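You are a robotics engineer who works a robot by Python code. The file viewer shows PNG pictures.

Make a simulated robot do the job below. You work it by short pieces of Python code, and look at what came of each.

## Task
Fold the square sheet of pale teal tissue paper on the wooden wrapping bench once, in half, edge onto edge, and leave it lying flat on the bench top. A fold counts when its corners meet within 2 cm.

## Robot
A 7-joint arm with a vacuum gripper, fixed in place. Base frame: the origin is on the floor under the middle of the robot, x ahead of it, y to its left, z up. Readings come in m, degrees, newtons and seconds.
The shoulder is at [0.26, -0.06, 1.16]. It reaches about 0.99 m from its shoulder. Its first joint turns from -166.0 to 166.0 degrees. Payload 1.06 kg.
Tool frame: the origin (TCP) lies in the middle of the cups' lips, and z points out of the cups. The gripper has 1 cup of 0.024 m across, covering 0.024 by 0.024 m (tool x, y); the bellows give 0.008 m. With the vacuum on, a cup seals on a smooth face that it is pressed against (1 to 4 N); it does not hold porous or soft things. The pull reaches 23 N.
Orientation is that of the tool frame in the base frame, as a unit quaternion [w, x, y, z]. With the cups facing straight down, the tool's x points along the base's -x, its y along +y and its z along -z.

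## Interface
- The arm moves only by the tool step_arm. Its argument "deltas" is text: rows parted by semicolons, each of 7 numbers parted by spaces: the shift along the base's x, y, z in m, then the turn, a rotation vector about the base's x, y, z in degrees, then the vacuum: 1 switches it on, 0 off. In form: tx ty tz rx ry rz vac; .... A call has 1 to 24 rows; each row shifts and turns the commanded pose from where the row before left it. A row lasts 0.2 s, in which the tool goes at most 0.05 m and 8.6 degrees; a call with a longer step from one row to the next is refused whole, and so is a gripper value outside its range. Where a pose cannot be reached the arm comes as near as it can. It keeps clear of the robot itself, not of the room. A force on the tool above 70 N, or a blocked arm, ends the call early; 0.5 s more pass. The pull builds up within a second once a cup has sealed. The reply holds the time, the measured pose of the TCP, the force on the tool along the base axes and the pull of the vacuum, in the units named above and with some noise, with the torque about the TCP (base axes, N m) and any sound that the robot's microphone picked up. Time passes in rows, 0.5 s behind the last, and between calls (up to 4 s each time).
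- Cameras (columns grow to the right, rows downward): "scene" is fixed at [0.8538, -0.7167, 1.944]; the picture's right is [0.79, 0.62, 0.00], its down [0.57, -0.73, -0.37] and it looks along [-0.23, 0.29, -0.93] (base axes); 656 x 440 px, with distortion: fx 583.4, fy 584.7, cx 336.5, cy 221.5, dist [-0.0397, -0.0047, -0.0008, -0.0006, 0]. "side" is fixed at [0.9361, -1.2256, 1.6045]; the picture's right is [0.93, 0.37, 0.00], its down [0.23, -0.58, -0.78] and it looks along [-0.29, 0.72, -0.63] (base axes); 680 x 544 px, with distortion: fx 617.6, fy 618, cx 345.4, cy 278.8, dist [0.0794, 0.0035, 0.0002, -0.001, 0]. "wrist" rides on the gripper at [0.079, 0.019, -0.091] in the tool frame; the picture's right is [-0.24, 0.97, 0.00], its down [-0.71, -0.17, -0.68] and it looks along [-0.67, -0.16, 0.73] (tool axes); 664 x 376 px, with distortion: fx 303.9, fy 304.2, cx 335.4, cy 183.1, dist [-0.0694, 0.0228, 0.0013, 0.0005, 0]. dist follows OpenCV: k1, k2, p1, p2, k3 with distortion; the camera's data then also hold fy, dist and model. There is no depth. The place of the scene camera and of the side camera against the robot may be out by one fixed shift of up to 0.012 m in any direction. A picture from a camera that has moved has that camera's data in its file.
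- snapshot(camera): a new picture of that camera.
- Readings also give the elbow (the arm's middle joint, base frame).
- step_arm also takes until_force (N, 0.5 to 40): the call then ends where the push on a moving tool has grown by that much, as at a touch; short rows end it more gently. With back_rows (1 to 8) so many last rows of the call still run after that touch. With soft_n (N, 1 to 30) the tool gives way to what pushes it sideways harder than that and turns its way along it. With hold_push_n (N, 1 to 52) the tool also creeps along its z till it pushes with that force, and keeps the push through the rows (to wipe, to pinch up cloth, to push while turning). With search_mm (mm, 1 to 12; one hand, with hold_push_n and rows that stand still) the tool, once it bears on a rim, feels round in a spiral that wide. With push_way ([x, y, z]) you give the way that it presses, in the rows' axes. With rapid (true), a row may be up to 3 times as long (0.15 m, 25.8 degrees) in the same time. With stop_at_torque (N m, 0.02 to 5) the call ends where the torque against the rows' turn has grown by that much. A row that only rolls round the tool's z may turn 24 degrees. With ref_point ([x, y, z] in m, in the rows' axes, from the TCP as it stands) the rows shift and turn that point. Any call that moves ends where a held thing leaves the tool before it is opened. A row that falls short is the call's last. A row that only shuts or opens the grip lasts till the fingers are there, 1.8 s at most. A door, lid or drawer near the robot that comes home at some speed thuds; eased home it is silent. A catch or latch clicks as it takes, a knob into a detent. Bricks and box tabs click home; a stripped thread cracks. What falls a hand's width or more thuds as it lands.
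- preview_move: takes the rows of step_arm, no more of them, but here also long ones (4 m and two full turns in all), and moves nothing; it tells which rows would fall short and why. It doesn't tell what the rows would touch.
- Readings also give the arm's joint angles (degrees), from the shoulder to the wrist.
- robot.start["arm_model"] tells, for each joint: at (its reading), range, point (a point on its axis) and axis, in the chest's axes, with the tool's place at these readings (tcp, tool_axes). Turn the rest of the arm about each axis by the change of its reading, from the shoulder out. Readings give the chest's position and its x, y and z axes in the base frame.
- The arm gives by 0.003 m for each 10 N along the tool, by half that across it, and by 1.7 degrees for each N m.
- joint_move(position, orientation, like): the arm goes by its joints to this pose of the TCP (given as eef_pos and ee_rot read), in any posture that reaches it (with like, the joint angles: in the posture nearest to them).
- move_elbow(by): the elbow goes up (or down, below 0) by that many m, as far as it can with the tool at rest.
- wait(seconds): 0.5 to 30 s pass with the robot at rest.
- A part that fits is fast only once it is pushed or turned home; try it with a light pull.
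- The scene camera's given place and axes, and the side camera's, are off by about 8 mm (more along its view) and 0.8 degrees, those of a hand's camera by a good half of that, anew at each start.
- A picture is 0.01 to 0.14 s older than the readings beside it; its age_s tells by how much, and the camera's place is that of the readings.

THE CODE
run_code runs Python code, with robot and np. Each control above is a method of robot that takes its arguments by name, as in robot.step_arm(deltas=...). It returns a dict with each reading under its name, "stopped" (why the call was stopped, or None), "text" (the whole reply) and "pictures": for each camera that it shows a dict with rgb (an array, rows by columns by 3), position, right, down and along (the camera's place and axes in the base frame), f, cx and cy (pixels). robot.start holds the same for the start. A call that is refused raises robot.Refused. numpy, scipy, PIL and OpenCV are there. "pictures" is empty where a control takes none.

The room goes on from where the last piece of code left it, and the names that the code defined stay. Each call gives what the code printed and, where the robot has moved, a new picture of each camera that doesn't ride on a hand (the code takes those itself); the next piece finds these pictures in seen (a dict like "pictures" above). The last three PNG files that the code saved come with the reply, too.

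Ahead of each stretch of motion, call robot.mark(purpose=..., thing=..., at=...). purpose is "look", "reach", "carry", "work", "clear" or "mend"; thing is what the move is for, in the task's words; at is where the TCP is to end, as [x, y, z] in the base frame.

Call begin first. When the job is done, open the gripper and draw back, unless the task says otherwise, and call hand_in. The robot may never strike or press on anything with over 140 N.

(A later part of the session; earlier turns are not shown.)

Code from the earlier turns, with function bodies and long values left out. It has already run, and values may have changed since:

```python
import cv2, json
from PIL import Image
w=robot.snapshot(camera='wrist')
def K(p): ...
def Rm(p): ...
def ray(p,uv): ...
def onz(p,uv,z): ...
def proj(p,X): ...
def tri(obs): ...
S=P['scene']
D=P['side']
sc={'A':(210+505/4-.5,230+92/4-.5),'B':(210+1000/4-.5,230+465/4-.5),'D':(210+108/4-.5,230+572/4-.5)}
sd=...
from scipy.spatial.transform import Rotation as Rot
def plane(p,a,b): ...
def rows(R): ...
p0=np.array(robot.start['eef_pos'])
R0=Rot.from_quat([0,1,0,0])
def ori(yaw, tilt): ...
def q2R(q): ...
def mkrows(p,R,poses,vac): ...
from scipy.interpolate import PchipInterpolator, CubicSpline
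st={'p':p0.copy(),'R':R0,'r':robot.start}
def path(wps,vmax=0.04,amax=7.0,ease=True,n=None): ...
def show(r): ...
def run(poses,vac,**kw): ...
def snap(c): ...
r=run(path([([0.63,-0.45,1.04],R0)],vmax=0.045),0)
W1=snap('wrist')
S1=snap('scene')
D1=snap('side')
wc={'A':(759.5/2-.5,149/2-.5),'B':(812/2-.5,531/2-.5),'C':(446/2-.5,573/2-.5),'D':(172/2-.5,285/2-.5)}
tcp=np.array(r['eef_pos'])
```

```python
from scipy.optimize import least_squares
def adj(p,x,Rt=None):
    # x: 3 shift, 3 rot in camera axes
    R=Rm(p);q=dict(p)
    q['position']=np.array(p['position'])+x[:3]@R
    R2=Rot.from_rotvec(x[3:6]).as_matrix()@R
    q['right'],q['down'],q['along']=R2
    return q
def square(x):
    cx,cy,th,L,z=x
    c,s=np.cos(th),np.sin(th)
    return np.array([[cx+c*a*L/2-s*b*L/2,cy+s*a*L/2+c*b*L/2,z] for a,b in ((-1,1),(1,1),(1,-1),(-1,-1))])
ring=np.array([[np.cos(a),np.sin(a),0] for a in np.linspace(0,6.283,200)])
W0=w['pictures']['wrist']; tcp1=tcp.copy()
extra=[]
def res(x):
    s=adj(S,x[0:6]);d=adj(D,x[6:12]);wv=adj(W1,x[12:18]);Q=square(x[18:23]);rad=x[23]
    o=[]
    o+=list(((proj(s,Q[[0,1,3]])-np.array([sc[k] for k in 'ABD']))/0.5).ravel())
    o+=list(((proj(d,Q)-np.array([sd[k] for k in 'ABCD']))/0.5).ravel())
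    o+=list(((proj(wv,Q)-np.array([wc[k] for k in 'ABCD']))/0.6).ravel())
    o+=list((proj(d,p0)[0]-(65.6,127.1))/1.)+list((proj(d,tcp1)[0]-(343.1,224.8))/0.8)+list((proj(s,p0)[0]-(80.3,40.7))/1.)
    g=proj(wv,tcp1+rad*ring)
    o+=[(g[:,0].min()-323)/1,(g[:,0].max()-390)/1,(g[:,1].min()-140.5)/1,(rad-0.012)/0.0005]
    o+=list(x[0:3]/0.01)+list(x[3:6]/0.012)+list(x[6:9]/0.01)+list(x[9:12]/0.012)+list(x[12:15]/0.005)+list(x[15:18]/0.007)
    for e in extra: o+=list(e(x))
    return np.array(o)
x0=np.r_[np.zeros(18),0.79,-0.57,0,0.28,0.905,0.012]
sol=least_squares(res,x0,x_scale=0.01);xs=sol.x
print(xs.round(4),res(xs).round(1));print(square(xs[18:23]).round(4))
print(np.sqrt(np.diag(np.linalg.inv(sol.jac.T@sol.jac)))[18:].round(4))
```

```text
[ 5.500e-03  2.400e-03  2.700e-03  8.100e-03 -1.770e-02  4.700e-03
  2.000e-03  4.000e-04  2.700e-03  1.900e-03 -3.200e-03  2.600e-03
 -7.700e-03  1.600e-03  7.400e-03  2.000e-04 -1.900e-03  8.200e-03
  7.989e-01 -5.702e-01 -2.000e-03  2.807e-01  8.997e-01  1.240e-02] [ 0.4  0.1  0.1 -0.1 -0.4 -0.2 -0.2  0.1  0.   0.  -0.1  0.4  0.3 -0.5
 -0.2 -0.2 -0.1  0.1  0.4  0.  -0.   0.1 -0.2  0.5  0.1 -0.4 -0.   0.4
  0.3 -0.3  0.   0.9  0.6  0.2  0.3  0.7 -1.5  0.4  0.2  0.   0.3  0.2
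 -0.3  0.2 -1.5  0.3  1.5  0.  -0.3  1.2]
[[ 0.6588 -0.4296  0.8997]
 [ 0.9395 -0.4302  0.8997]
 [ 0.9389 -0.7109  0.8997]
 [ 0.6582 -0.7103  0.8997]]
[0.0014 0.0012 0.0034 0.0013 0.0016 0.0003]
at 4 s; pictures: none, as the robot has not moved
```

```python
def cS(p): return adj(p,xs[0:6])
def cD(p): return adj(p,xs[6:12])
def cW(p): return adj(p,xs[12:18])
robot.mark(purpose='reach',thing='tissue paper, middle of its left edge',at=[0.799,-0.445,0.899])
r=run(path([([0.775,-0.446,0.955],R0),([0.799,-0.445,0.913],R0)],vmax=0.04),0)
r=run([(st['p']+[0,0,-0.003*(i+1)],R0) for i in range(8)],1,until_force=2.5)
W2=snap('wrist')
Image.fromarray(W2['rgb']).resize((1328,752),Image.BICUBIC).save('c.png')
```

```text
time: 6.0 | eef_pos: [0.7988, -0.4438, 0.9127] | ee_rot: [-0.001, 0.0, 1.0, 0.0] | contact_force: [-0.5, -0.4, 0.5] | torque: [0.03, 0.0, 0.01] | pull: 0.0 | joint angles: [36.7, 57.3, 11.6, 80.4, -14.1, 43.8, -20.1] | elbow: [0.5616, -0.2716, 1.3537] | joints allow a turn about the tool's z of: [230.0, -180.0] | chest position: [0.2609, -0.0012, 1.1591] | chest axes: [[1.0, 0.0, -0.0013], [0.0, 1.0, 0.001], [0.0013, -0.001, 1.0]]
time: 7.6 | eef_pos: [0.7972, -0.4436, 0.9022] | ee_rot: [-0.001, 0.0, 1.0, 0.0] | contact_force: [2.0, -2.7, 5.7] | torque: [-0.04, -0.04, -0.02] | pull: 23.0 | joint angles: [36.5, 58.3, 11.3, 80.3, -14.2, 42.9, -20.0] | elbow: [0.5636, -0.2757, 1.3436] | joints allow a turn about the tool's z of: [230.0, -180.0] | chest position: [0.2606, -0.0007, 1.1593] | chest axes: [[1.0, 0.0, -0.0009], [0.0, 1.0, 0.0006], [0.0009, -0.0006, 1.0]] | stopped in row 5: the force on the tool changed by as much as was asked; the commanded pose now lies on the row's line, as far along as the tool got
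at 8 s; pictures: scene, side, c.png
```

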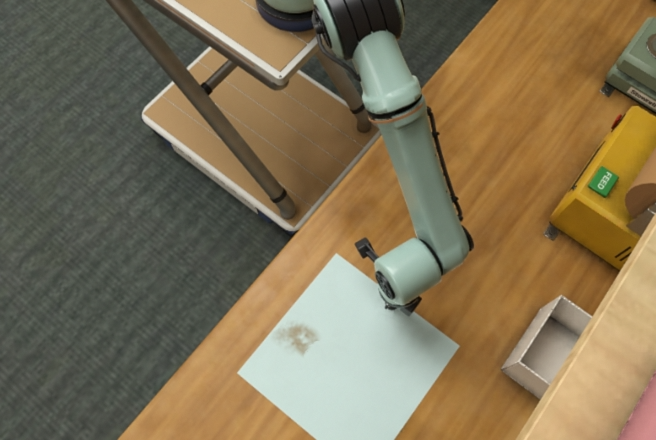

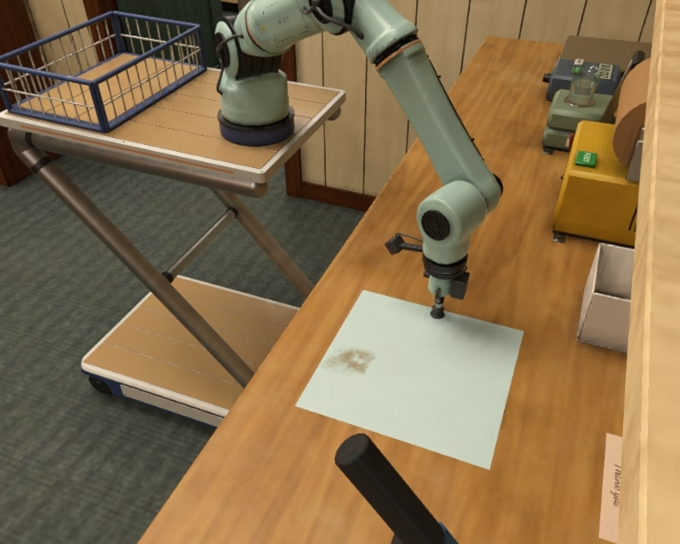

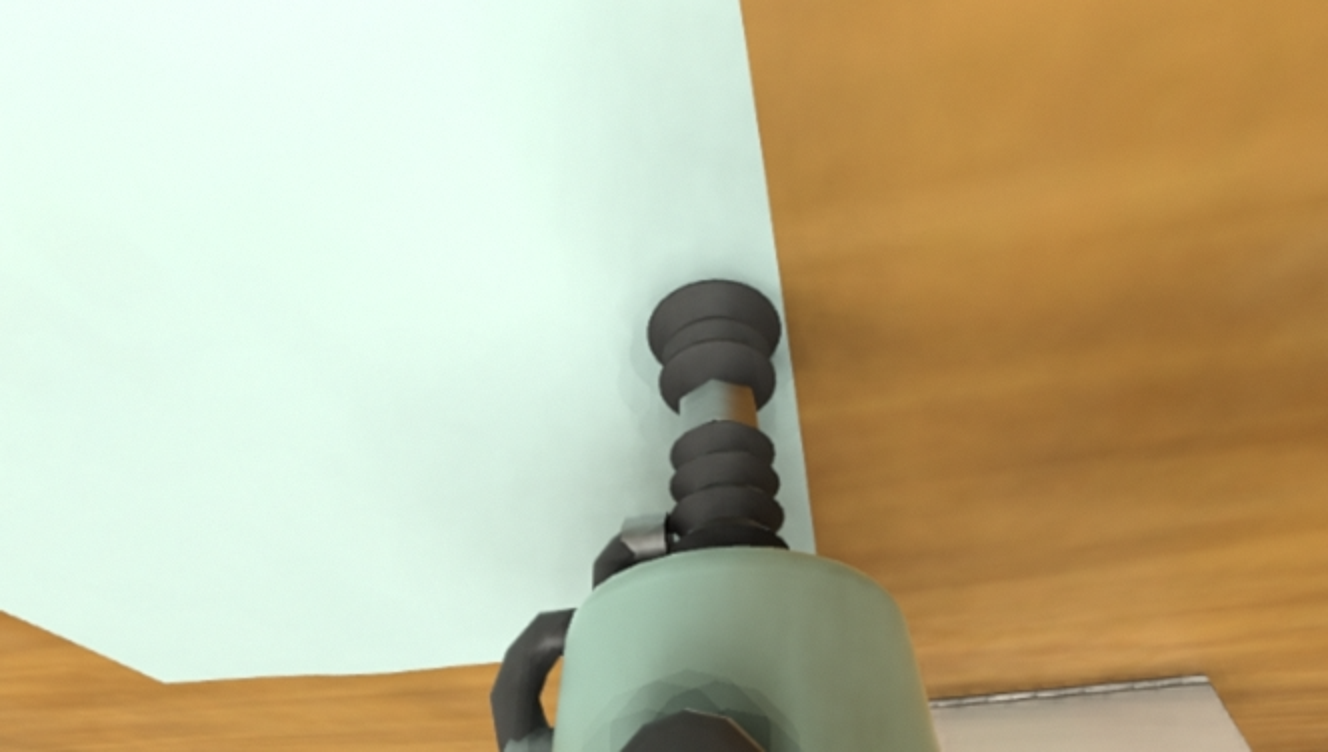

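```python
st['p']=np.array([0.799,-0.445,0.902])
robot.mark(purpose='carry',thing='tissue paper, drawn along the bench into reach',at=[0.795,-0.31,0.903])
r=run([(st['p']+d,R0) for d in ([0,0,0.003],[0,0.001,0.007],[0,0.004,0.011],[0,0.008,0.014])],1,until_force=14)
W3=snap('wrist');D3=snap('side')
Image.fromarray(W3['rgb']).resize((1328,752),Image.BICUBIC).save('c.png')
Image.fromarray(D3['rgb'][250:490,270:550]).resize((1120,960),Image.BICUBIC).save('b.png')
```

```text
time: 9.0 | eef_pos: [0.7973, -0.4437, 0.9025] | ee_rot: [0.0, 0.0, 1.0, 0.0] | contact_force: [0.0, -0.9, -10.8] | torque: [0.0, 0.0, -0.01] | pull: 22.6 | joint angles: [36.5, 58.3, 11.3, 80.2, -14.1, 42.9, -20.1] | elbow: [0.5636, -0.2757, 1.3436] | joints allow a turn about the tool's z of: [230.0, -180.0] | chest position: [0.2611, -0.0004, 1.1602] | chest axes: [[1.0, 0.0001, -0.0009], [-0.0001, 1.0, 0.0005], [0.0009, -0.0005, 1.0]] | stopped in row 2: the force on the tool changed by as much as was asked; the commanded pose now lies on the row's line, as far along as the tool got
at 9 s; pictures: scene, side, c.png, b.png
```

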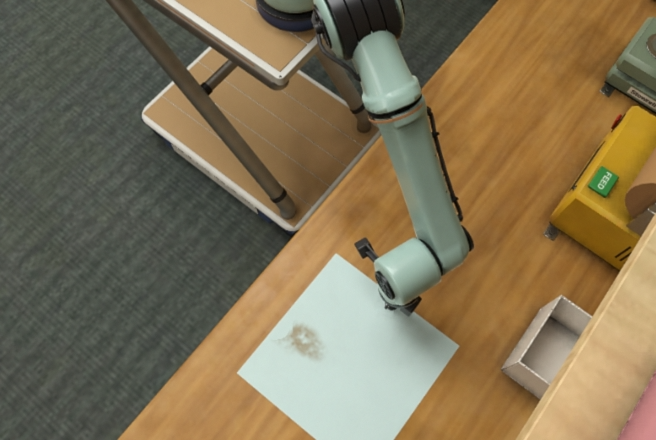

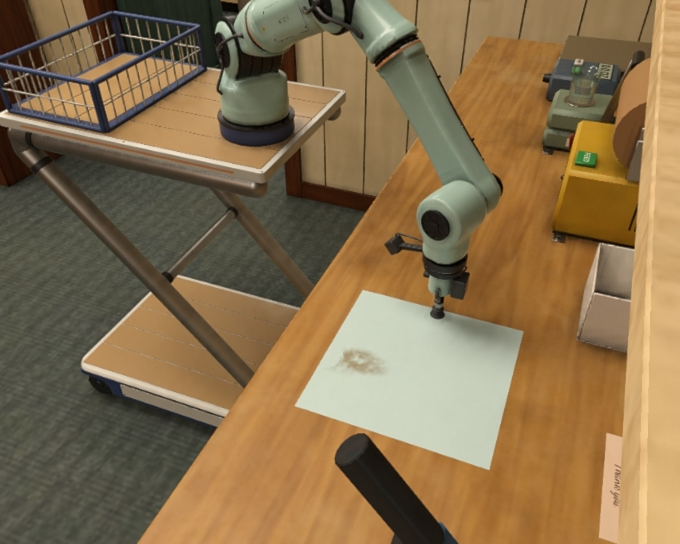

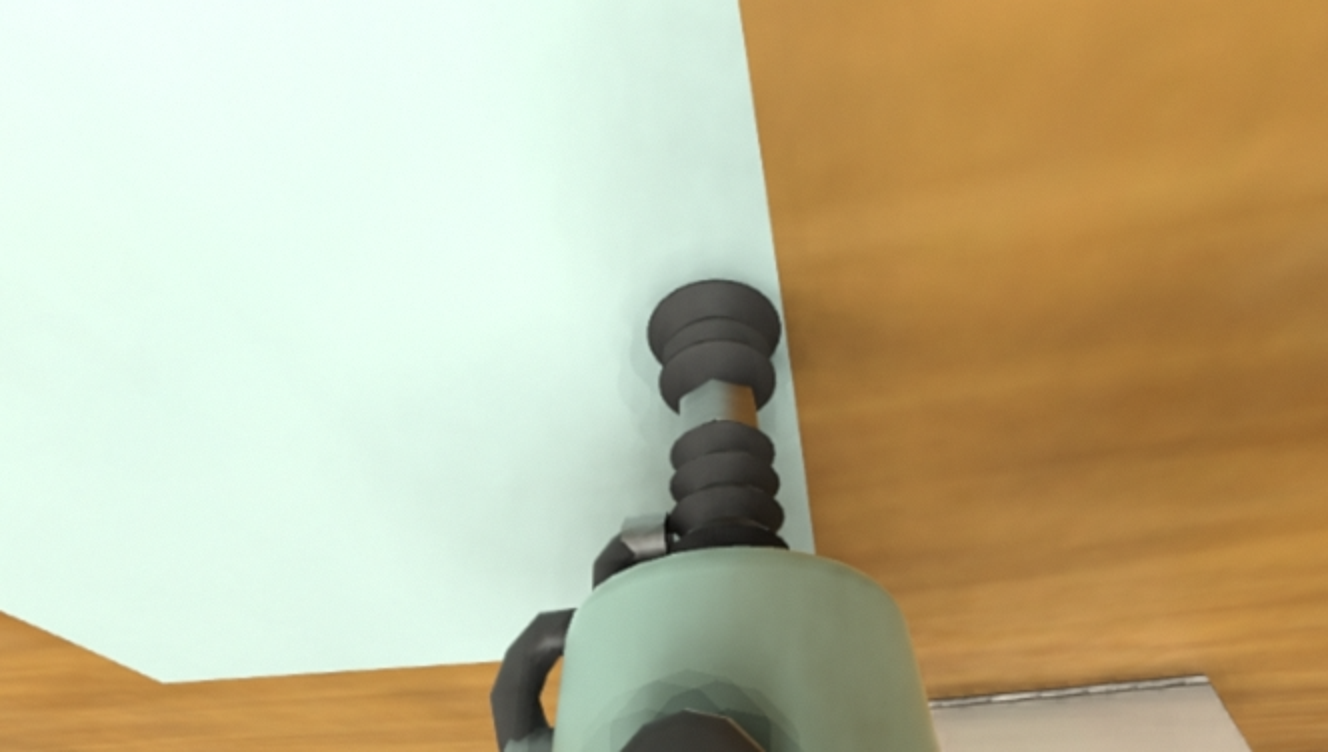

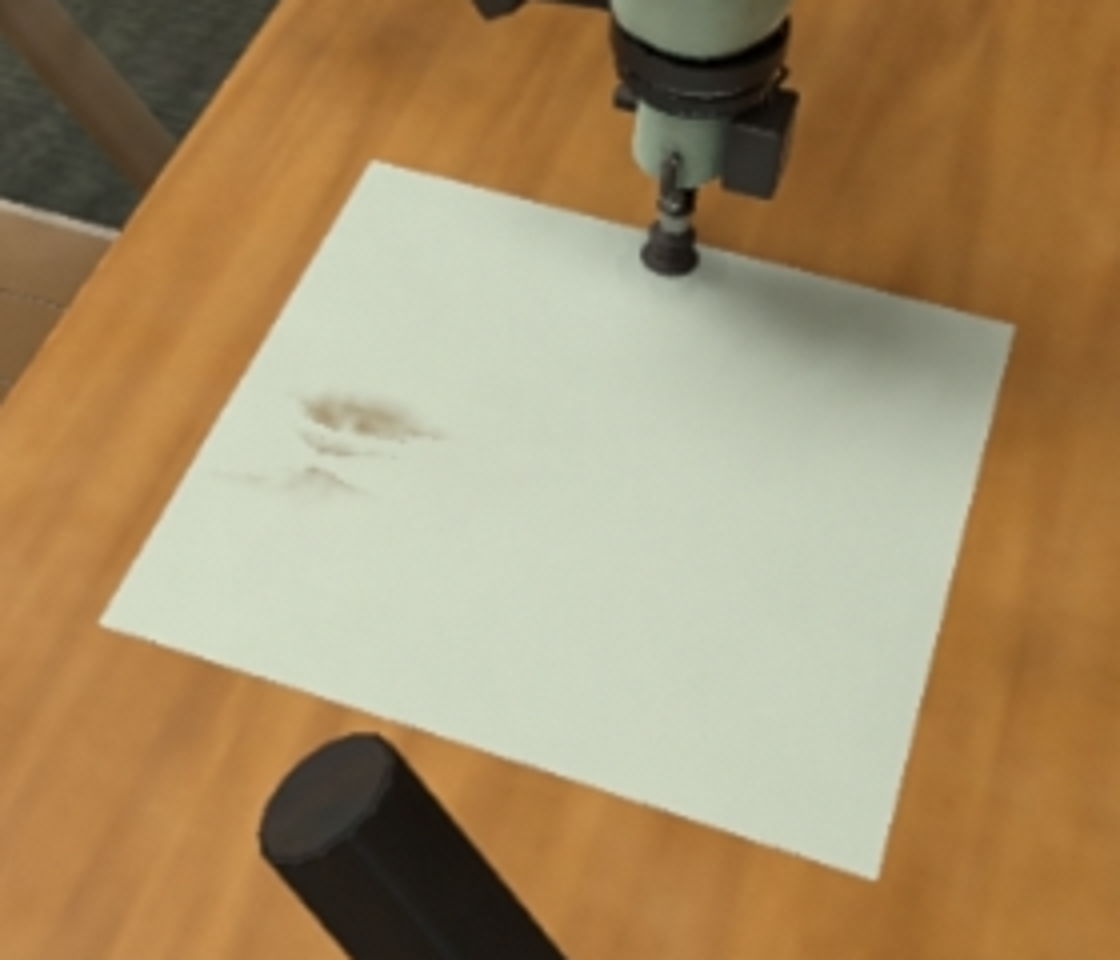

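```python
r=robot.wait(seconds=0.5);show(r)
ims=[];im2=[]
for i in range(3):
    a=snap('wrist');b=snap('side')
    ims.append(a['rgb'][110:290,280:440]);im2.append(b['rgb'][280:480,285:535])
ims=[W1['rgb'][110:290,280:440],W2['rgb'][110:290,280:440]]+ims[:2]
Image.fromarray(np.hstack(ims)).resize((160*4*3,180*3),Image.BICUBIC).save('a.png')
Image.fromarray(np.hstack(im2)).resize((250*3*2,400),Image.BICUBIC).save('b.png')
g=a['rgb'][:,:,:].astype(float).mean(2)
g=np.clip((g-170)*3,0,255).astype(np.uint8)
Image.fromarray(g).resize((1328,752),Image.BICUBIC).save('c.png')
```

```text
time: 14.2 | eef_pos: [0.7992, -0.4434, 0.9022] | ee_rot: [-0.001, 0.0, 1.0, 0.0] | contact_force: [-3.9, 3.5, 14.0] | mean force: [-1.7, 1.11, 1.42] | torque: [0.04, -0.03, -0.02] | pull: 22.4 | joint angles: [36.6, 58.4, 11.3, 80.1, -14.1, 43.0, -20.1] | elbow: [0.5629, -0.2759, 1.3447] | chest position: [0.261, -0.0005, 1.1602] | chest axes: [[1.0, 0.0, -0.0009], [0.0, 1.0, 0.0005], [0.0009, -0.0005, 1.0]]
at 15 s; pictures: scene, side, a.png, b.png, c.png
```

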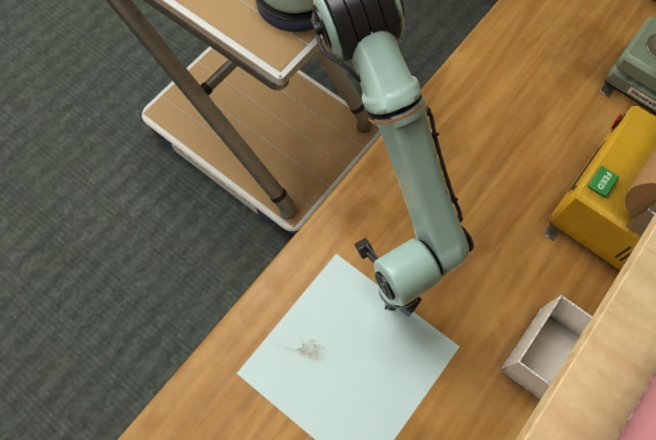

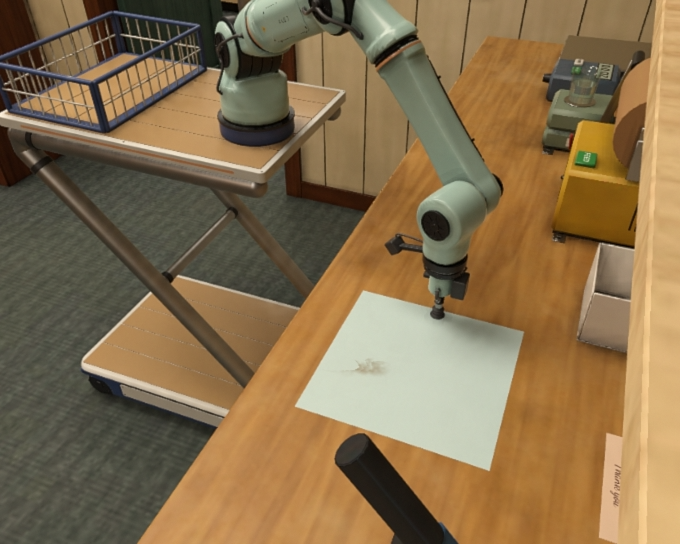

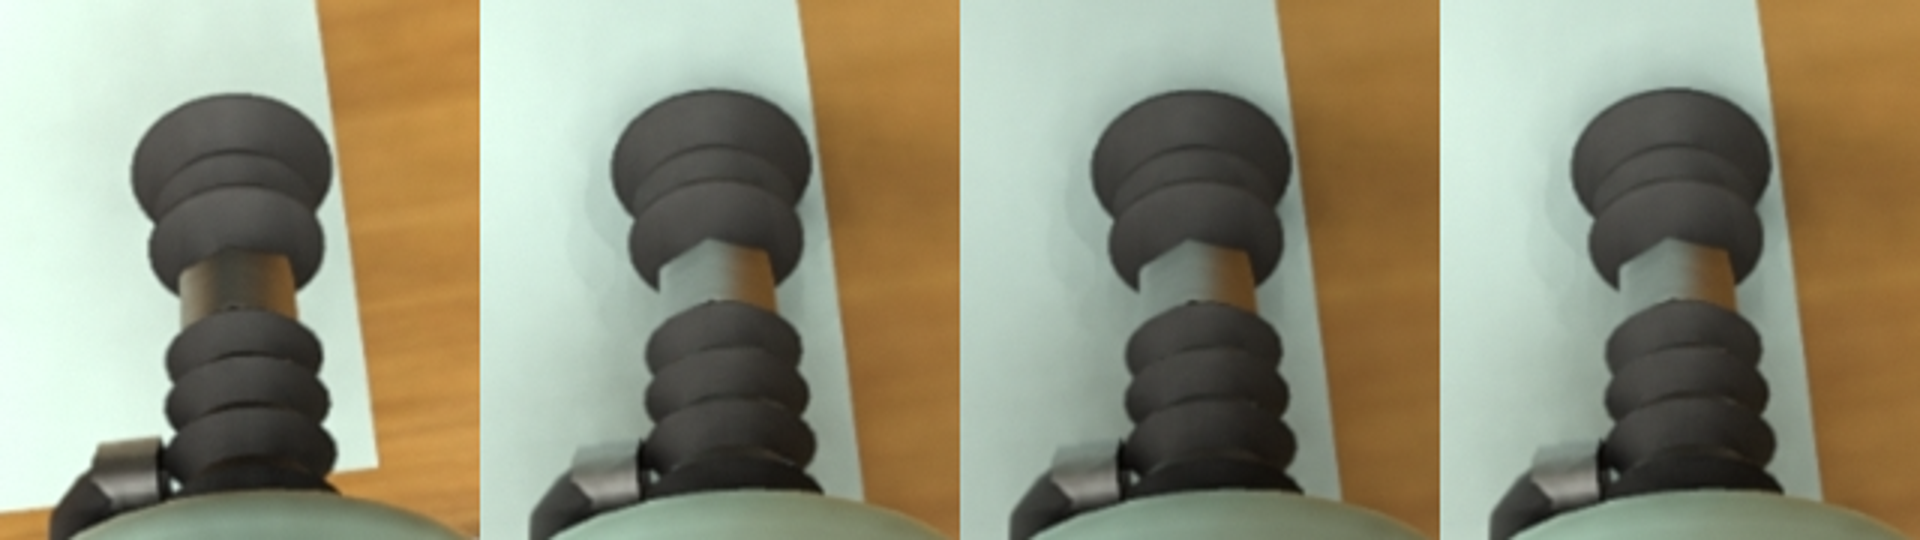

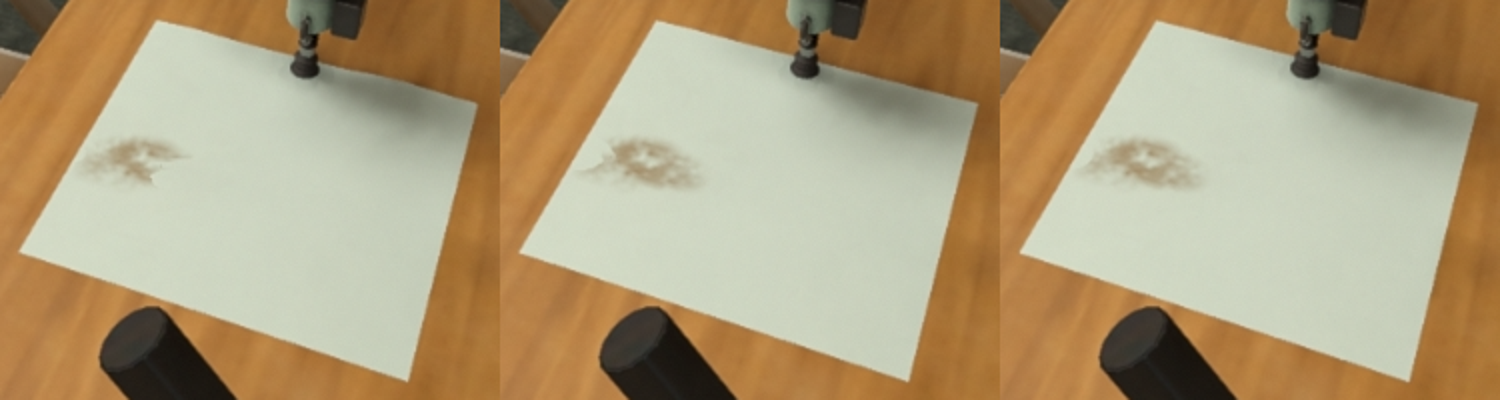

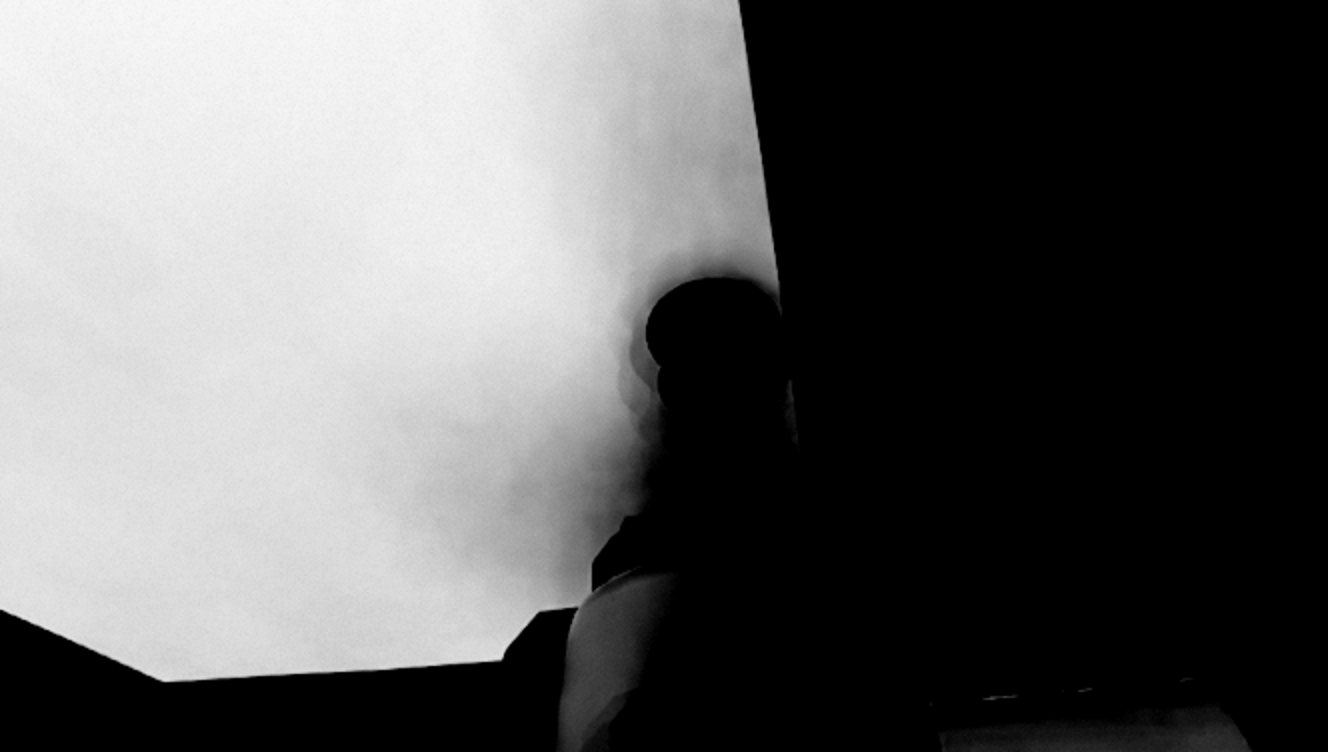

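```python
st['p']=np.array([0.799,-0.445,0.9025])
r=run([(st['p']+d,R0) for d in ([0,0,0.003],[0,0,0.007],[0,0.001,0.011],[0,0.003,0.015])],1)
W3=snap('wrist');D3=snap('side')
Image.fromarray(W3['rgb']).resize((1328,752),Image.BICUBIC).save('c.png')
Image.fromarray(D3['rgb'][250:490,270:550]).resize((1120,960),Image.BICUBIC).save('b.png')
```

```text
time: 21.0 | eef_pos: [0.8014, -0.4443, 0.9192] | ee_rot: [0.0, 0.0, 1.0, 0.0] | contact_force: [-0.1, -0.8, -0.2] | torque: [0.0, -0.01, -0.01] | pull: 0.0 | joint angles: [36.5, 56.8, 11.6, 80.3, -13.8, 44.3, -20.1] | elbow: [0.5612, -0.2721, 1.3527] | joints allow a turn about the tool's z of: [230.0, -180.0] | chest position: [0.2618, -0.0011, 1.1596] | chest axes: [[1.0, 0.0, -0.0012], [0.0, 1.0, 0.001], [0.0012, -0.001, 1.0]] | stopped in row 4: the held thing left the tool; the commanded pose is now the measured one
at 21 s; pictures: scene, side, c.png, b.png
```

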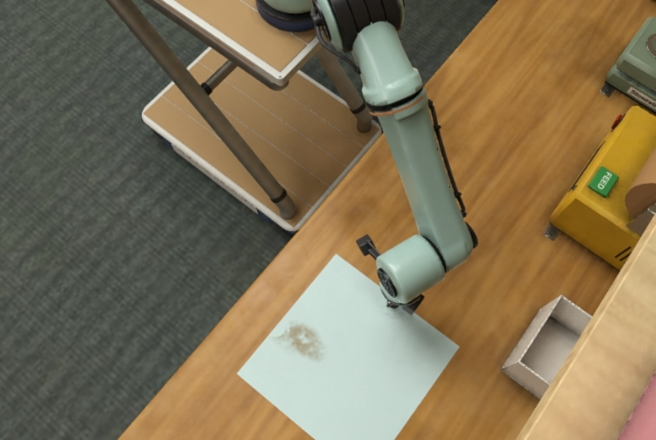

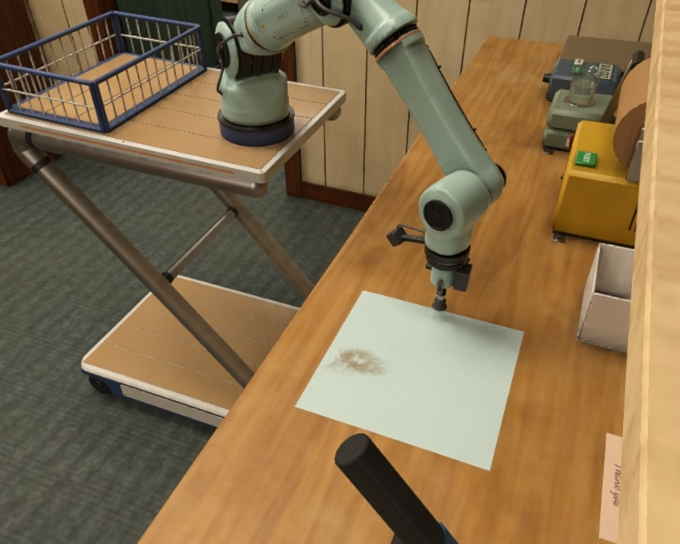

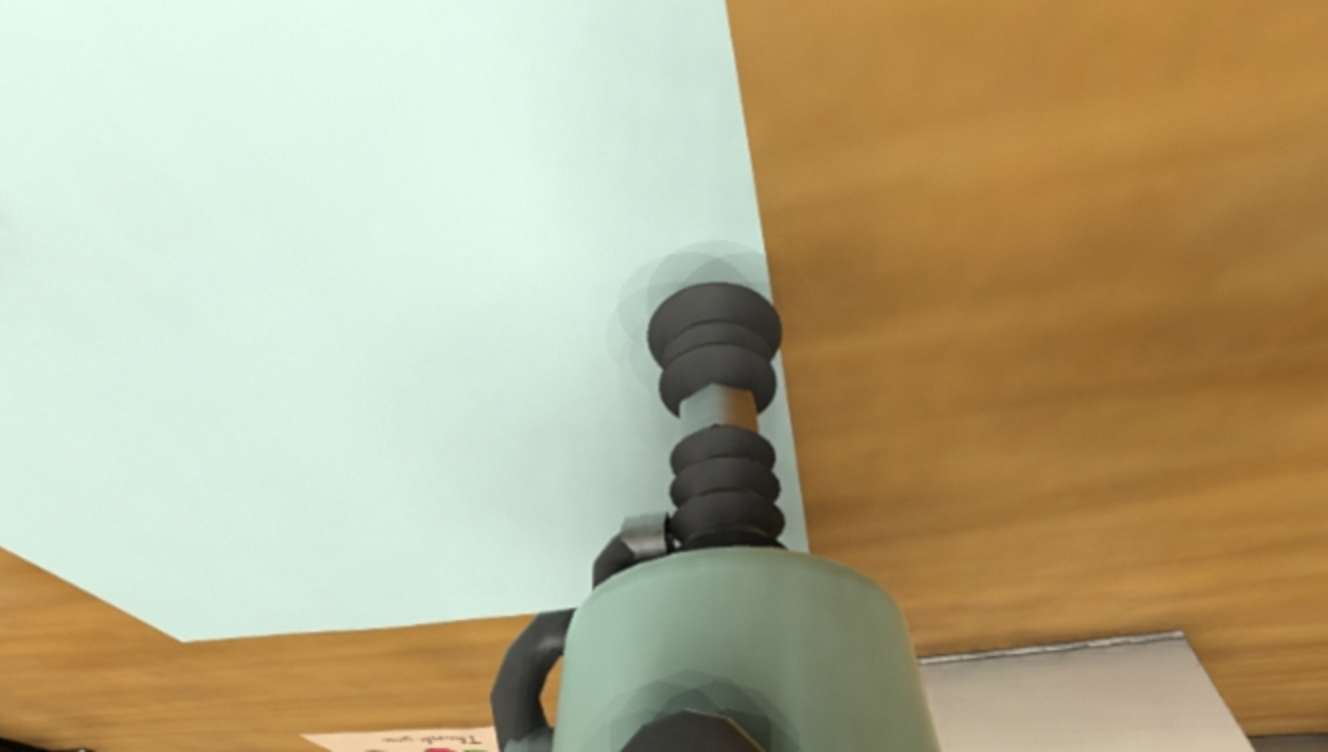

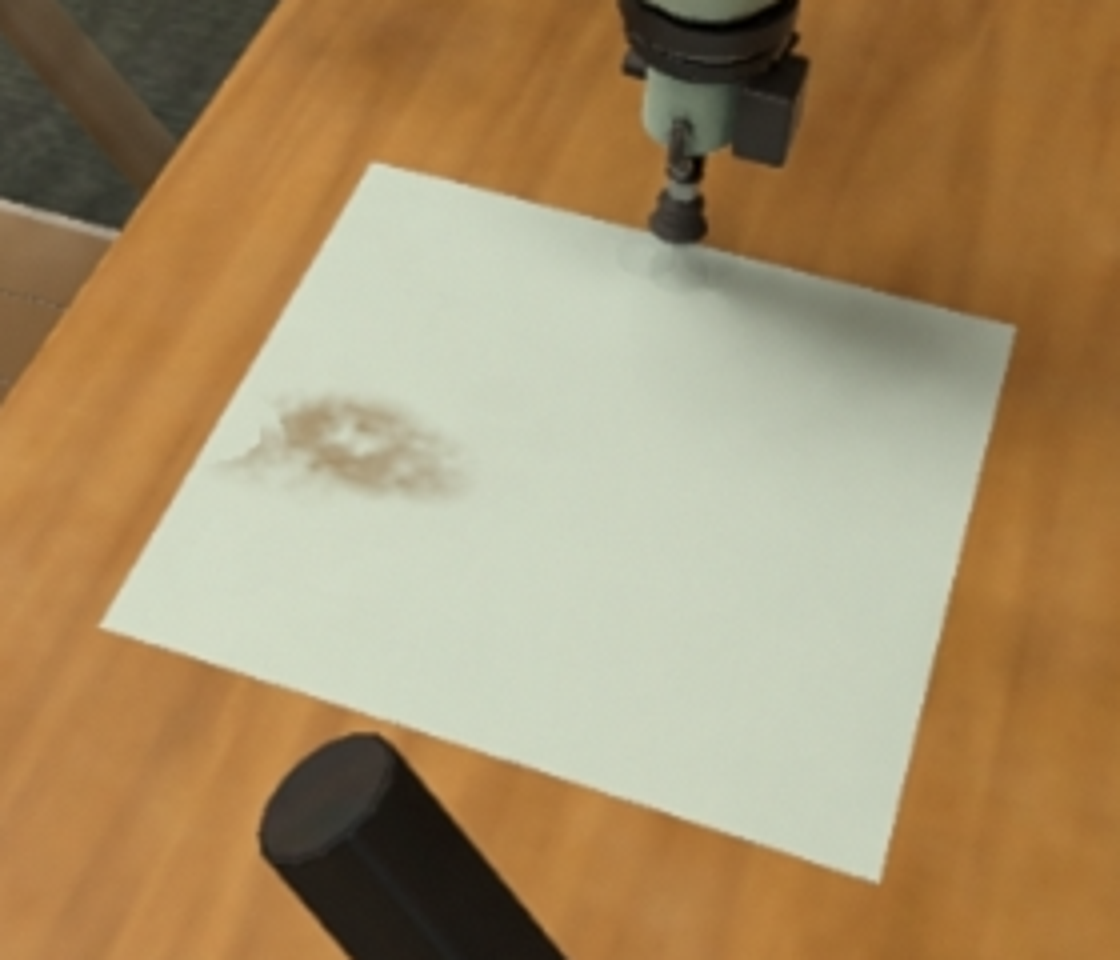

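```python
def paperness(rgb):
    f=rgb.astype(float); return f[:,:,2]/(f[:,:,0]+1)
def edge_profile(p,P0,P1,n=140,z=0.901,half=0.008):
    P0=np.array(P0);P1=np.array(P1);t=(P1-P0);L=np.linalg.norm(t);t/=L;nn=np.array([-t[1],t[0],0])
    img=p['rgb'][:,:,2].astype(np.float32);out=[]
    for s in np.linspace(0.004,L-0.004,n):
        d=np.linspace(-half,half,65);X=P0+s*t+d[:,None]*nn
        uv=proj(p,X).astype(np.float32)
        if uv.min()<1 or uv[:,0].max()>img.shape[1]-2 or uv[:,1].max()>img.shape[0]-2: out.append((s,np.nan));continue
        v=cv2.remap(img,uv[None,:,0],uv[None,:,1],cv2.INTER_LINEAR)[0]
        a,b=v[:6].mean(),v[-6:].mean()
        if abs(a-b)<50: out.append((s,np.nan));continue
        out.append((s,-half+2*half*np.mean((v-b)/(a-b))))
    return np.array(out)
Q=square(xs[18:23]);Q[:,2]=0.901
Dj=dict(D3);Dj['rgb']=D3['rgb'].copy();Dj['rgb'][280:480,285:535]=im2[0]
canvas=np.full((900,1200,3),255,np.uint8)
k=0
for nm,p,e in (('W2 far',cW(W2),(1,2)),('W2 left',cW(W2),(0,1)),('Dj left',cD(Dj),(0,1)),('Dj far',cD(Dj),(1,2)),('Dj right',cD(Dj),(2,3)),('Dj near',cD(Dj),(3,0))):
    pr=edge_profile(p,Q[e[0]],Q[e[1]]);k+=1
    m=np.nanmedian(pr[:,1])
    for s,d in pr:
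        if np.isfinite(d): cv2.circle(canvas,(int(40+s*4000),int(k*140-70+(d-m)*30000)),2,(0,0,0),-1)
    cv2.putText(canvas,nm,(5,k*140-120),0,0.6,(255,0,0),1)
for s in np.arange(0,0.281,0.02): cv2.line(canvas,(int(40+s*4000),0),(int(40+s*4000),900),(200,200,255),1)
Image.fromarray(canvas).save('a.png')
```

```text
at 21 s; pictures: a.png
```

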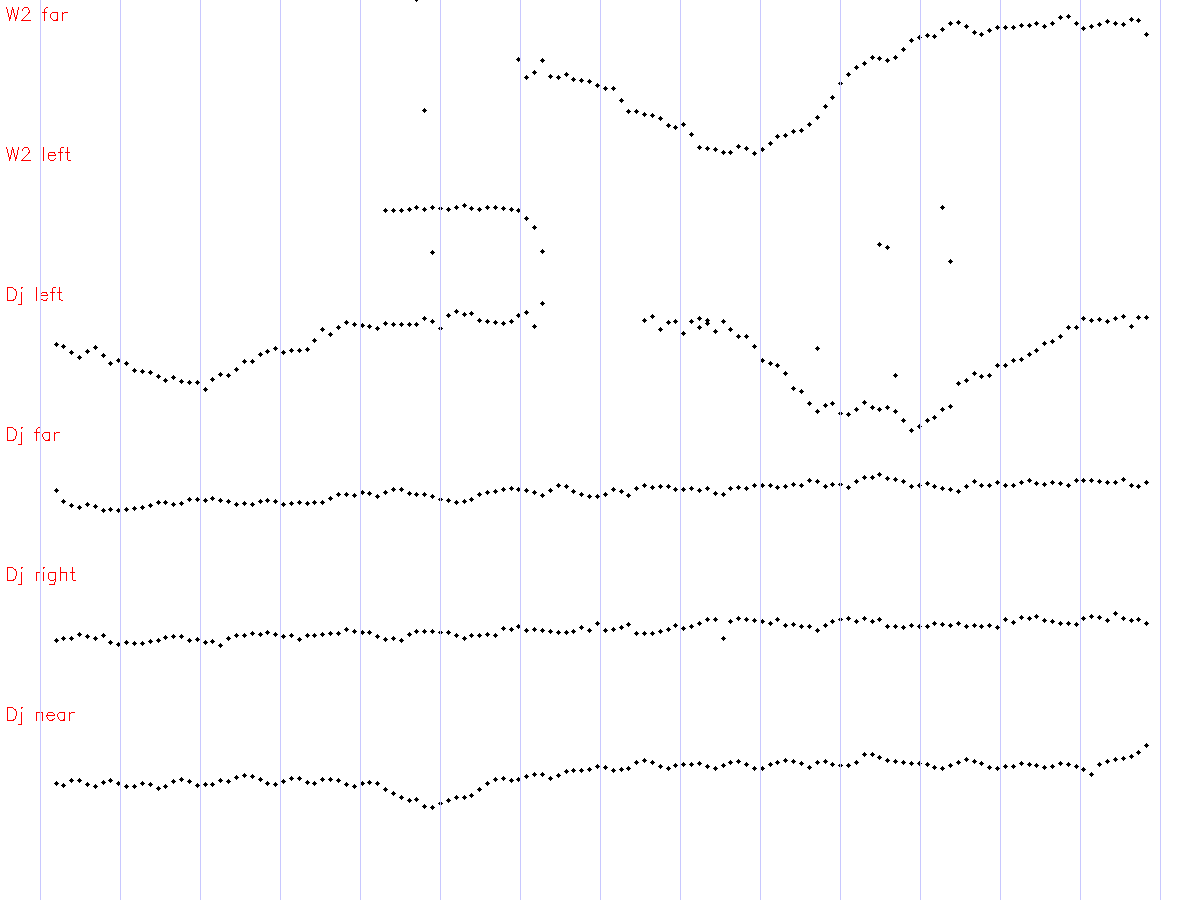

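```python
print(onz(cS(S),[(118,439),(300,228),(497,0)],0.9).round(4))
print(onz(cD(D),[(138,543),(300,308),(487,37)],0.9).round(4))
print(onz(cW(W1),[(0,52),(80,27),(163,0)],0.9).round(4))
def topdown(p,x0=0.5,x1=1.0,y0=-0.8,y1=-0.25,z=0.901,sc_=1600,grid=True):
    # picture: right = -y, up = +x  (robot's view)
    ys=np.arange(y1,y0,-1/sc_);xx=np.arange(x1,x0,-1/sc_)
    Y,X=np.meshgrid(ys,xx);Pn=np.c_[X.ravel(),Y.ravel(),np.full(X.size,z)]
    c=(Pn-p['position'])@Rm(p).T
    ok=c[:,2]>0.02;u=c[:,0]/np.maximum(c[:,2],.02);v=c[:,1]/np.maximum(c[:,2],.02)
    k1,k2,p1,p2,_=p['dist'];r2=u*u+v*v;g=1+k1*r2+k2*r2*r2
    U=(u*g+2*p1*u*v+p2*(r2+2*u*u))*p['f']+p['cx'];V=(v*g+p1*(r2+2*v*v)+2*p2*u*v)*p['fy']+p['cy']
    U[~ok|(r2>3)]=-10
    im=cv2.remap(p['rgb'],U.reshape(X.shape).astype(np.float32),V.reshape(X.shape).astype(np.float32),cv2.INTER_CUBIC)
    if grid:
        ov=im.copy()
        for x in np.arange(np.ceil(x0*20)/20,x1,0.05):
            r_=int(round((x1-x)*sc_));cv2.line(ov,(0,r_),(im.shape[1],r_),(255,0,0),1);cv2.putText(im,f'{x:.2f}',(2,r_-2),0,0.45,(255,255,255),1);cv2.putText(ov,f'{x:.2f}',(2,r_-2),0,0.45,(255,255,255),1)
        for y in np.arange(np.ceil(y0*20)/20,y1,0.05):
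            c_=int(round((y1-y)*sc_));cv2.line(ov,(c_,0),(c_,im.shape[0]),(255,0,0),1);cv2.putText(im,f'{y:.2f}',(c_+2,12),0,0.45,(255,255,255),1);cv2.putText(ov,f'{y:.2f}',(c_+2,12),0,0.45,(255,255,255),1)
        im=cv2.addWeighted(im,0.7,ov,0.3,0)
    return im
Image.fromarray(np.hstack([topdown(cS(S)),topdown(cD(D))])).save('a.png')
Image.fromarray(topdown(cW(W1))).save('b.png')
# front of the bench from the first wrist picture
w0=cW(W0)
def onx(p,uv,x):
    d=ray(p,uv);o=np.array(p['position']);return o+d*((x-o[0])/d[:,0])[:,None]
f=lambda u,v:(663.5-u/2,375.5-v/2)
print(onz(w0,[f(300,233),f(1000,160)],0.9).round(3))
print(onx(w0,[f(300,233),f(300,270),f(1000,160),f(1000,188)],0.573).round(3))
print(onx(w0,[f(197,390),f(295,378),f(845,295),f(930,286),f(600,470),f(610,568)],0.56).round(3))
```

```text
[[ 0.5755 -0.9164  0.9   ]
 [ 0.5748 -0.4336  0.9   ]
 [ 0.5738  0.2776  0.9   ]]
[[ 0.5759 -0.9584  0.9   ]
 [ 0.5769 -0.5164  0.9   ]
 [ 0.5849  0.9886  0.9   ]]
[[ 0.5714 -0.7092  0.9   ]
 [ 0.5716 -0.6343  0.9   ]
 [ 0.5719 -0.5647  0.9   ]]
[[ 0.597 -0.24   0.9  ]
 [ 0.581 -0.976  0.9  ]]
[[ 0.573 -0.25   0.913]
 [ 0.573 -0.235  0.875]
 [ 0.573 -0.969  0.904]
 [ 0.573 -0.985  0.869]]
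[[ 0.56  -0.086  0.759]
 [ 0.56  -0.183  0.755]
 [ 0.56  -0.81   0.753]
 [ 0.56  -0.929  0.747]
 [ 0.56  -0.494  0.494]
 [ 0.56  -0.492  0.192]]
at 21 s; pictures: a.png, b.png
```

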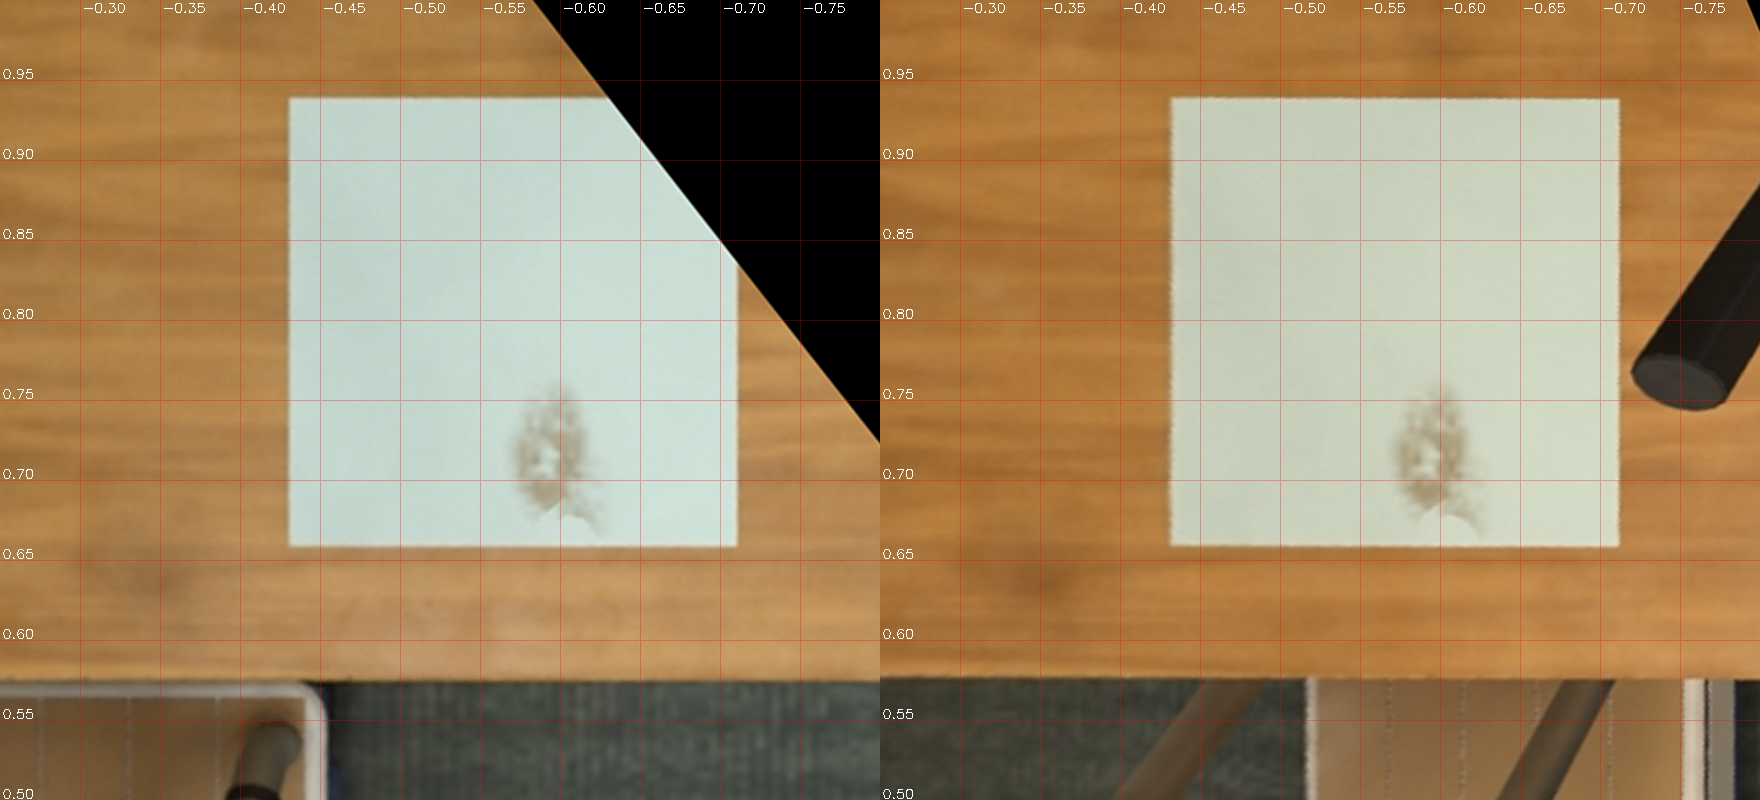

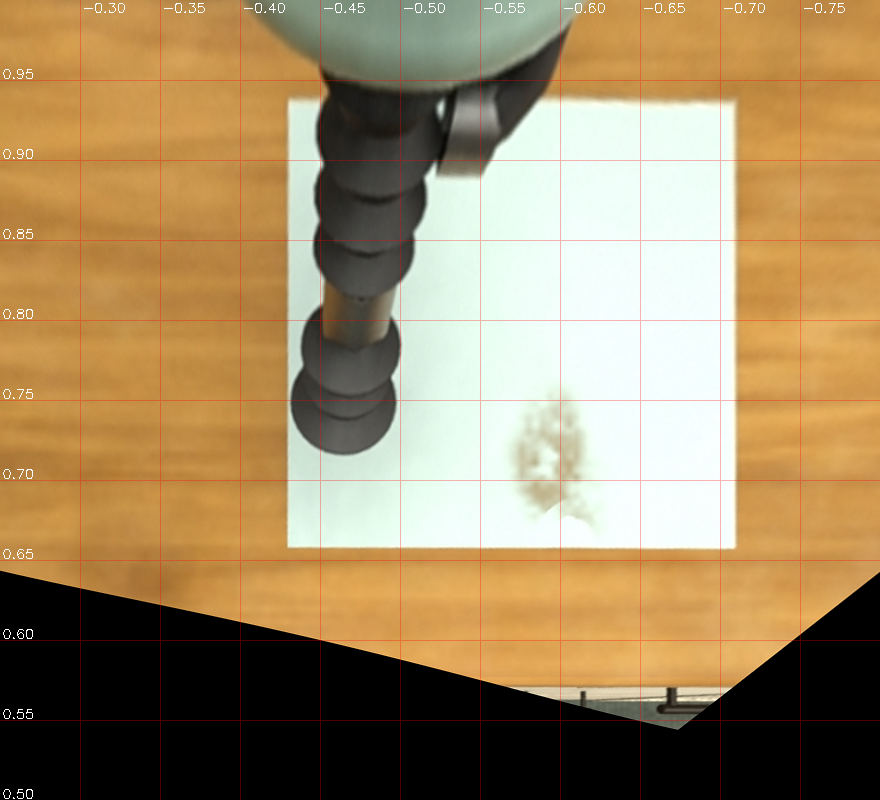

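```python
robot.mark(purpose='reach',thing='tissue paper, near half, to slide it',at=[0.735,-0.511,0.901])
r=run(path([([0.765,-0.48,0.918],R0),([0.735,-0.511,0.908],R0)],vmax=0.035),0)
r=run([(st['p']+[0,0,-0.0015*(i+1)],R0) for i in range(8)],0,until_force=1.3)
r=robot.wait(seconds=0.5);show(r)
W4=snap('wrist')
Image.fromarray(np.hstack([W1['rgb'][110:290,280:440],W4['rgb'][110:290,280:440]])).resize((160*2*4,180*4),Image.BICUBIC).save('a.png')
```

```text
time: 22.9 | eef_pos: [0.7334, -0.5084, 0.9087] | ee_rot: [-0.001, 0.0, 1.0, 0.0] | contact_force: [-0.3, -0.7, 0.8] | torque: [-0.01, 0.0, -0.02] | pull: 0.1 | joint angles: [44.6, 56.6, 11.2, 83.0, -14.0, 41.8, -27.8] | elbow: [0.5286, -0.3124, 1.3555] | joints allow a turn about the tool's z of: [240.0, -180.0] | chest position: [0.2618, -0.0013, 1.1596] | chest axes: [[1.0, -0.0001, -0.0012], [0.0001, 1.0, 0.0011], [0.0012, -0.0011, 1.0]]
time: 25.0 | eef_pos: [0.7355, -0.5092, 0.899] | ee_rot: [-0.001, 0.0, 1.0, 0.0] | contact_force: [0.2, 0.5, 0.4] | torque: [0.02, 0.0, 0.03] | pull: 0.0 | joint angles: [44.5, 57.6, 11.1, 82.4, -14.2, 41.5, -27.7] | elbow: [0.5286, -0.314, 1.3513] | joints allow a turn about the tool's z of: [240.0, -180.0] | chest position: [0.2617, -0.0013, 1.1596] | chest axes: [[1.0, 0.0, -0.0012], [0.0, 1.0, 0.0011], [0.0012, -0.0011, 1.0]] | stopped in row 8: the force on the tool changed by as much as was asked; the commanded pose now lies on the row's line, as far along as the tool got
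time: 25.5 | eef_pos: [0.7354, -0.5091, 0.899] | ee_rot: [-0.001, 0.0, 1.0, 0.001] | contact_force: [0.2, -0.7, 0.7] | mean force: [0.51, -0.12, 1.06] | torque: [-0.03, -0.04, -0.01] | pull: 0.1 | joint angles: [44.5, 57.6, 11.1, 82.4, -14.2, 41.5, -27.7] | elbow: [0.5286, -0.314, 1.3513] | chest position: [0.2617, -0.0013, 1.1596] | chest axes: [[1.0, 0.0, -0.0012], [0.0, 1.0, 0.0011], [0.0012, -0.0011, 1.0]]
at 25 s; pictures: scene, side, a.png
```

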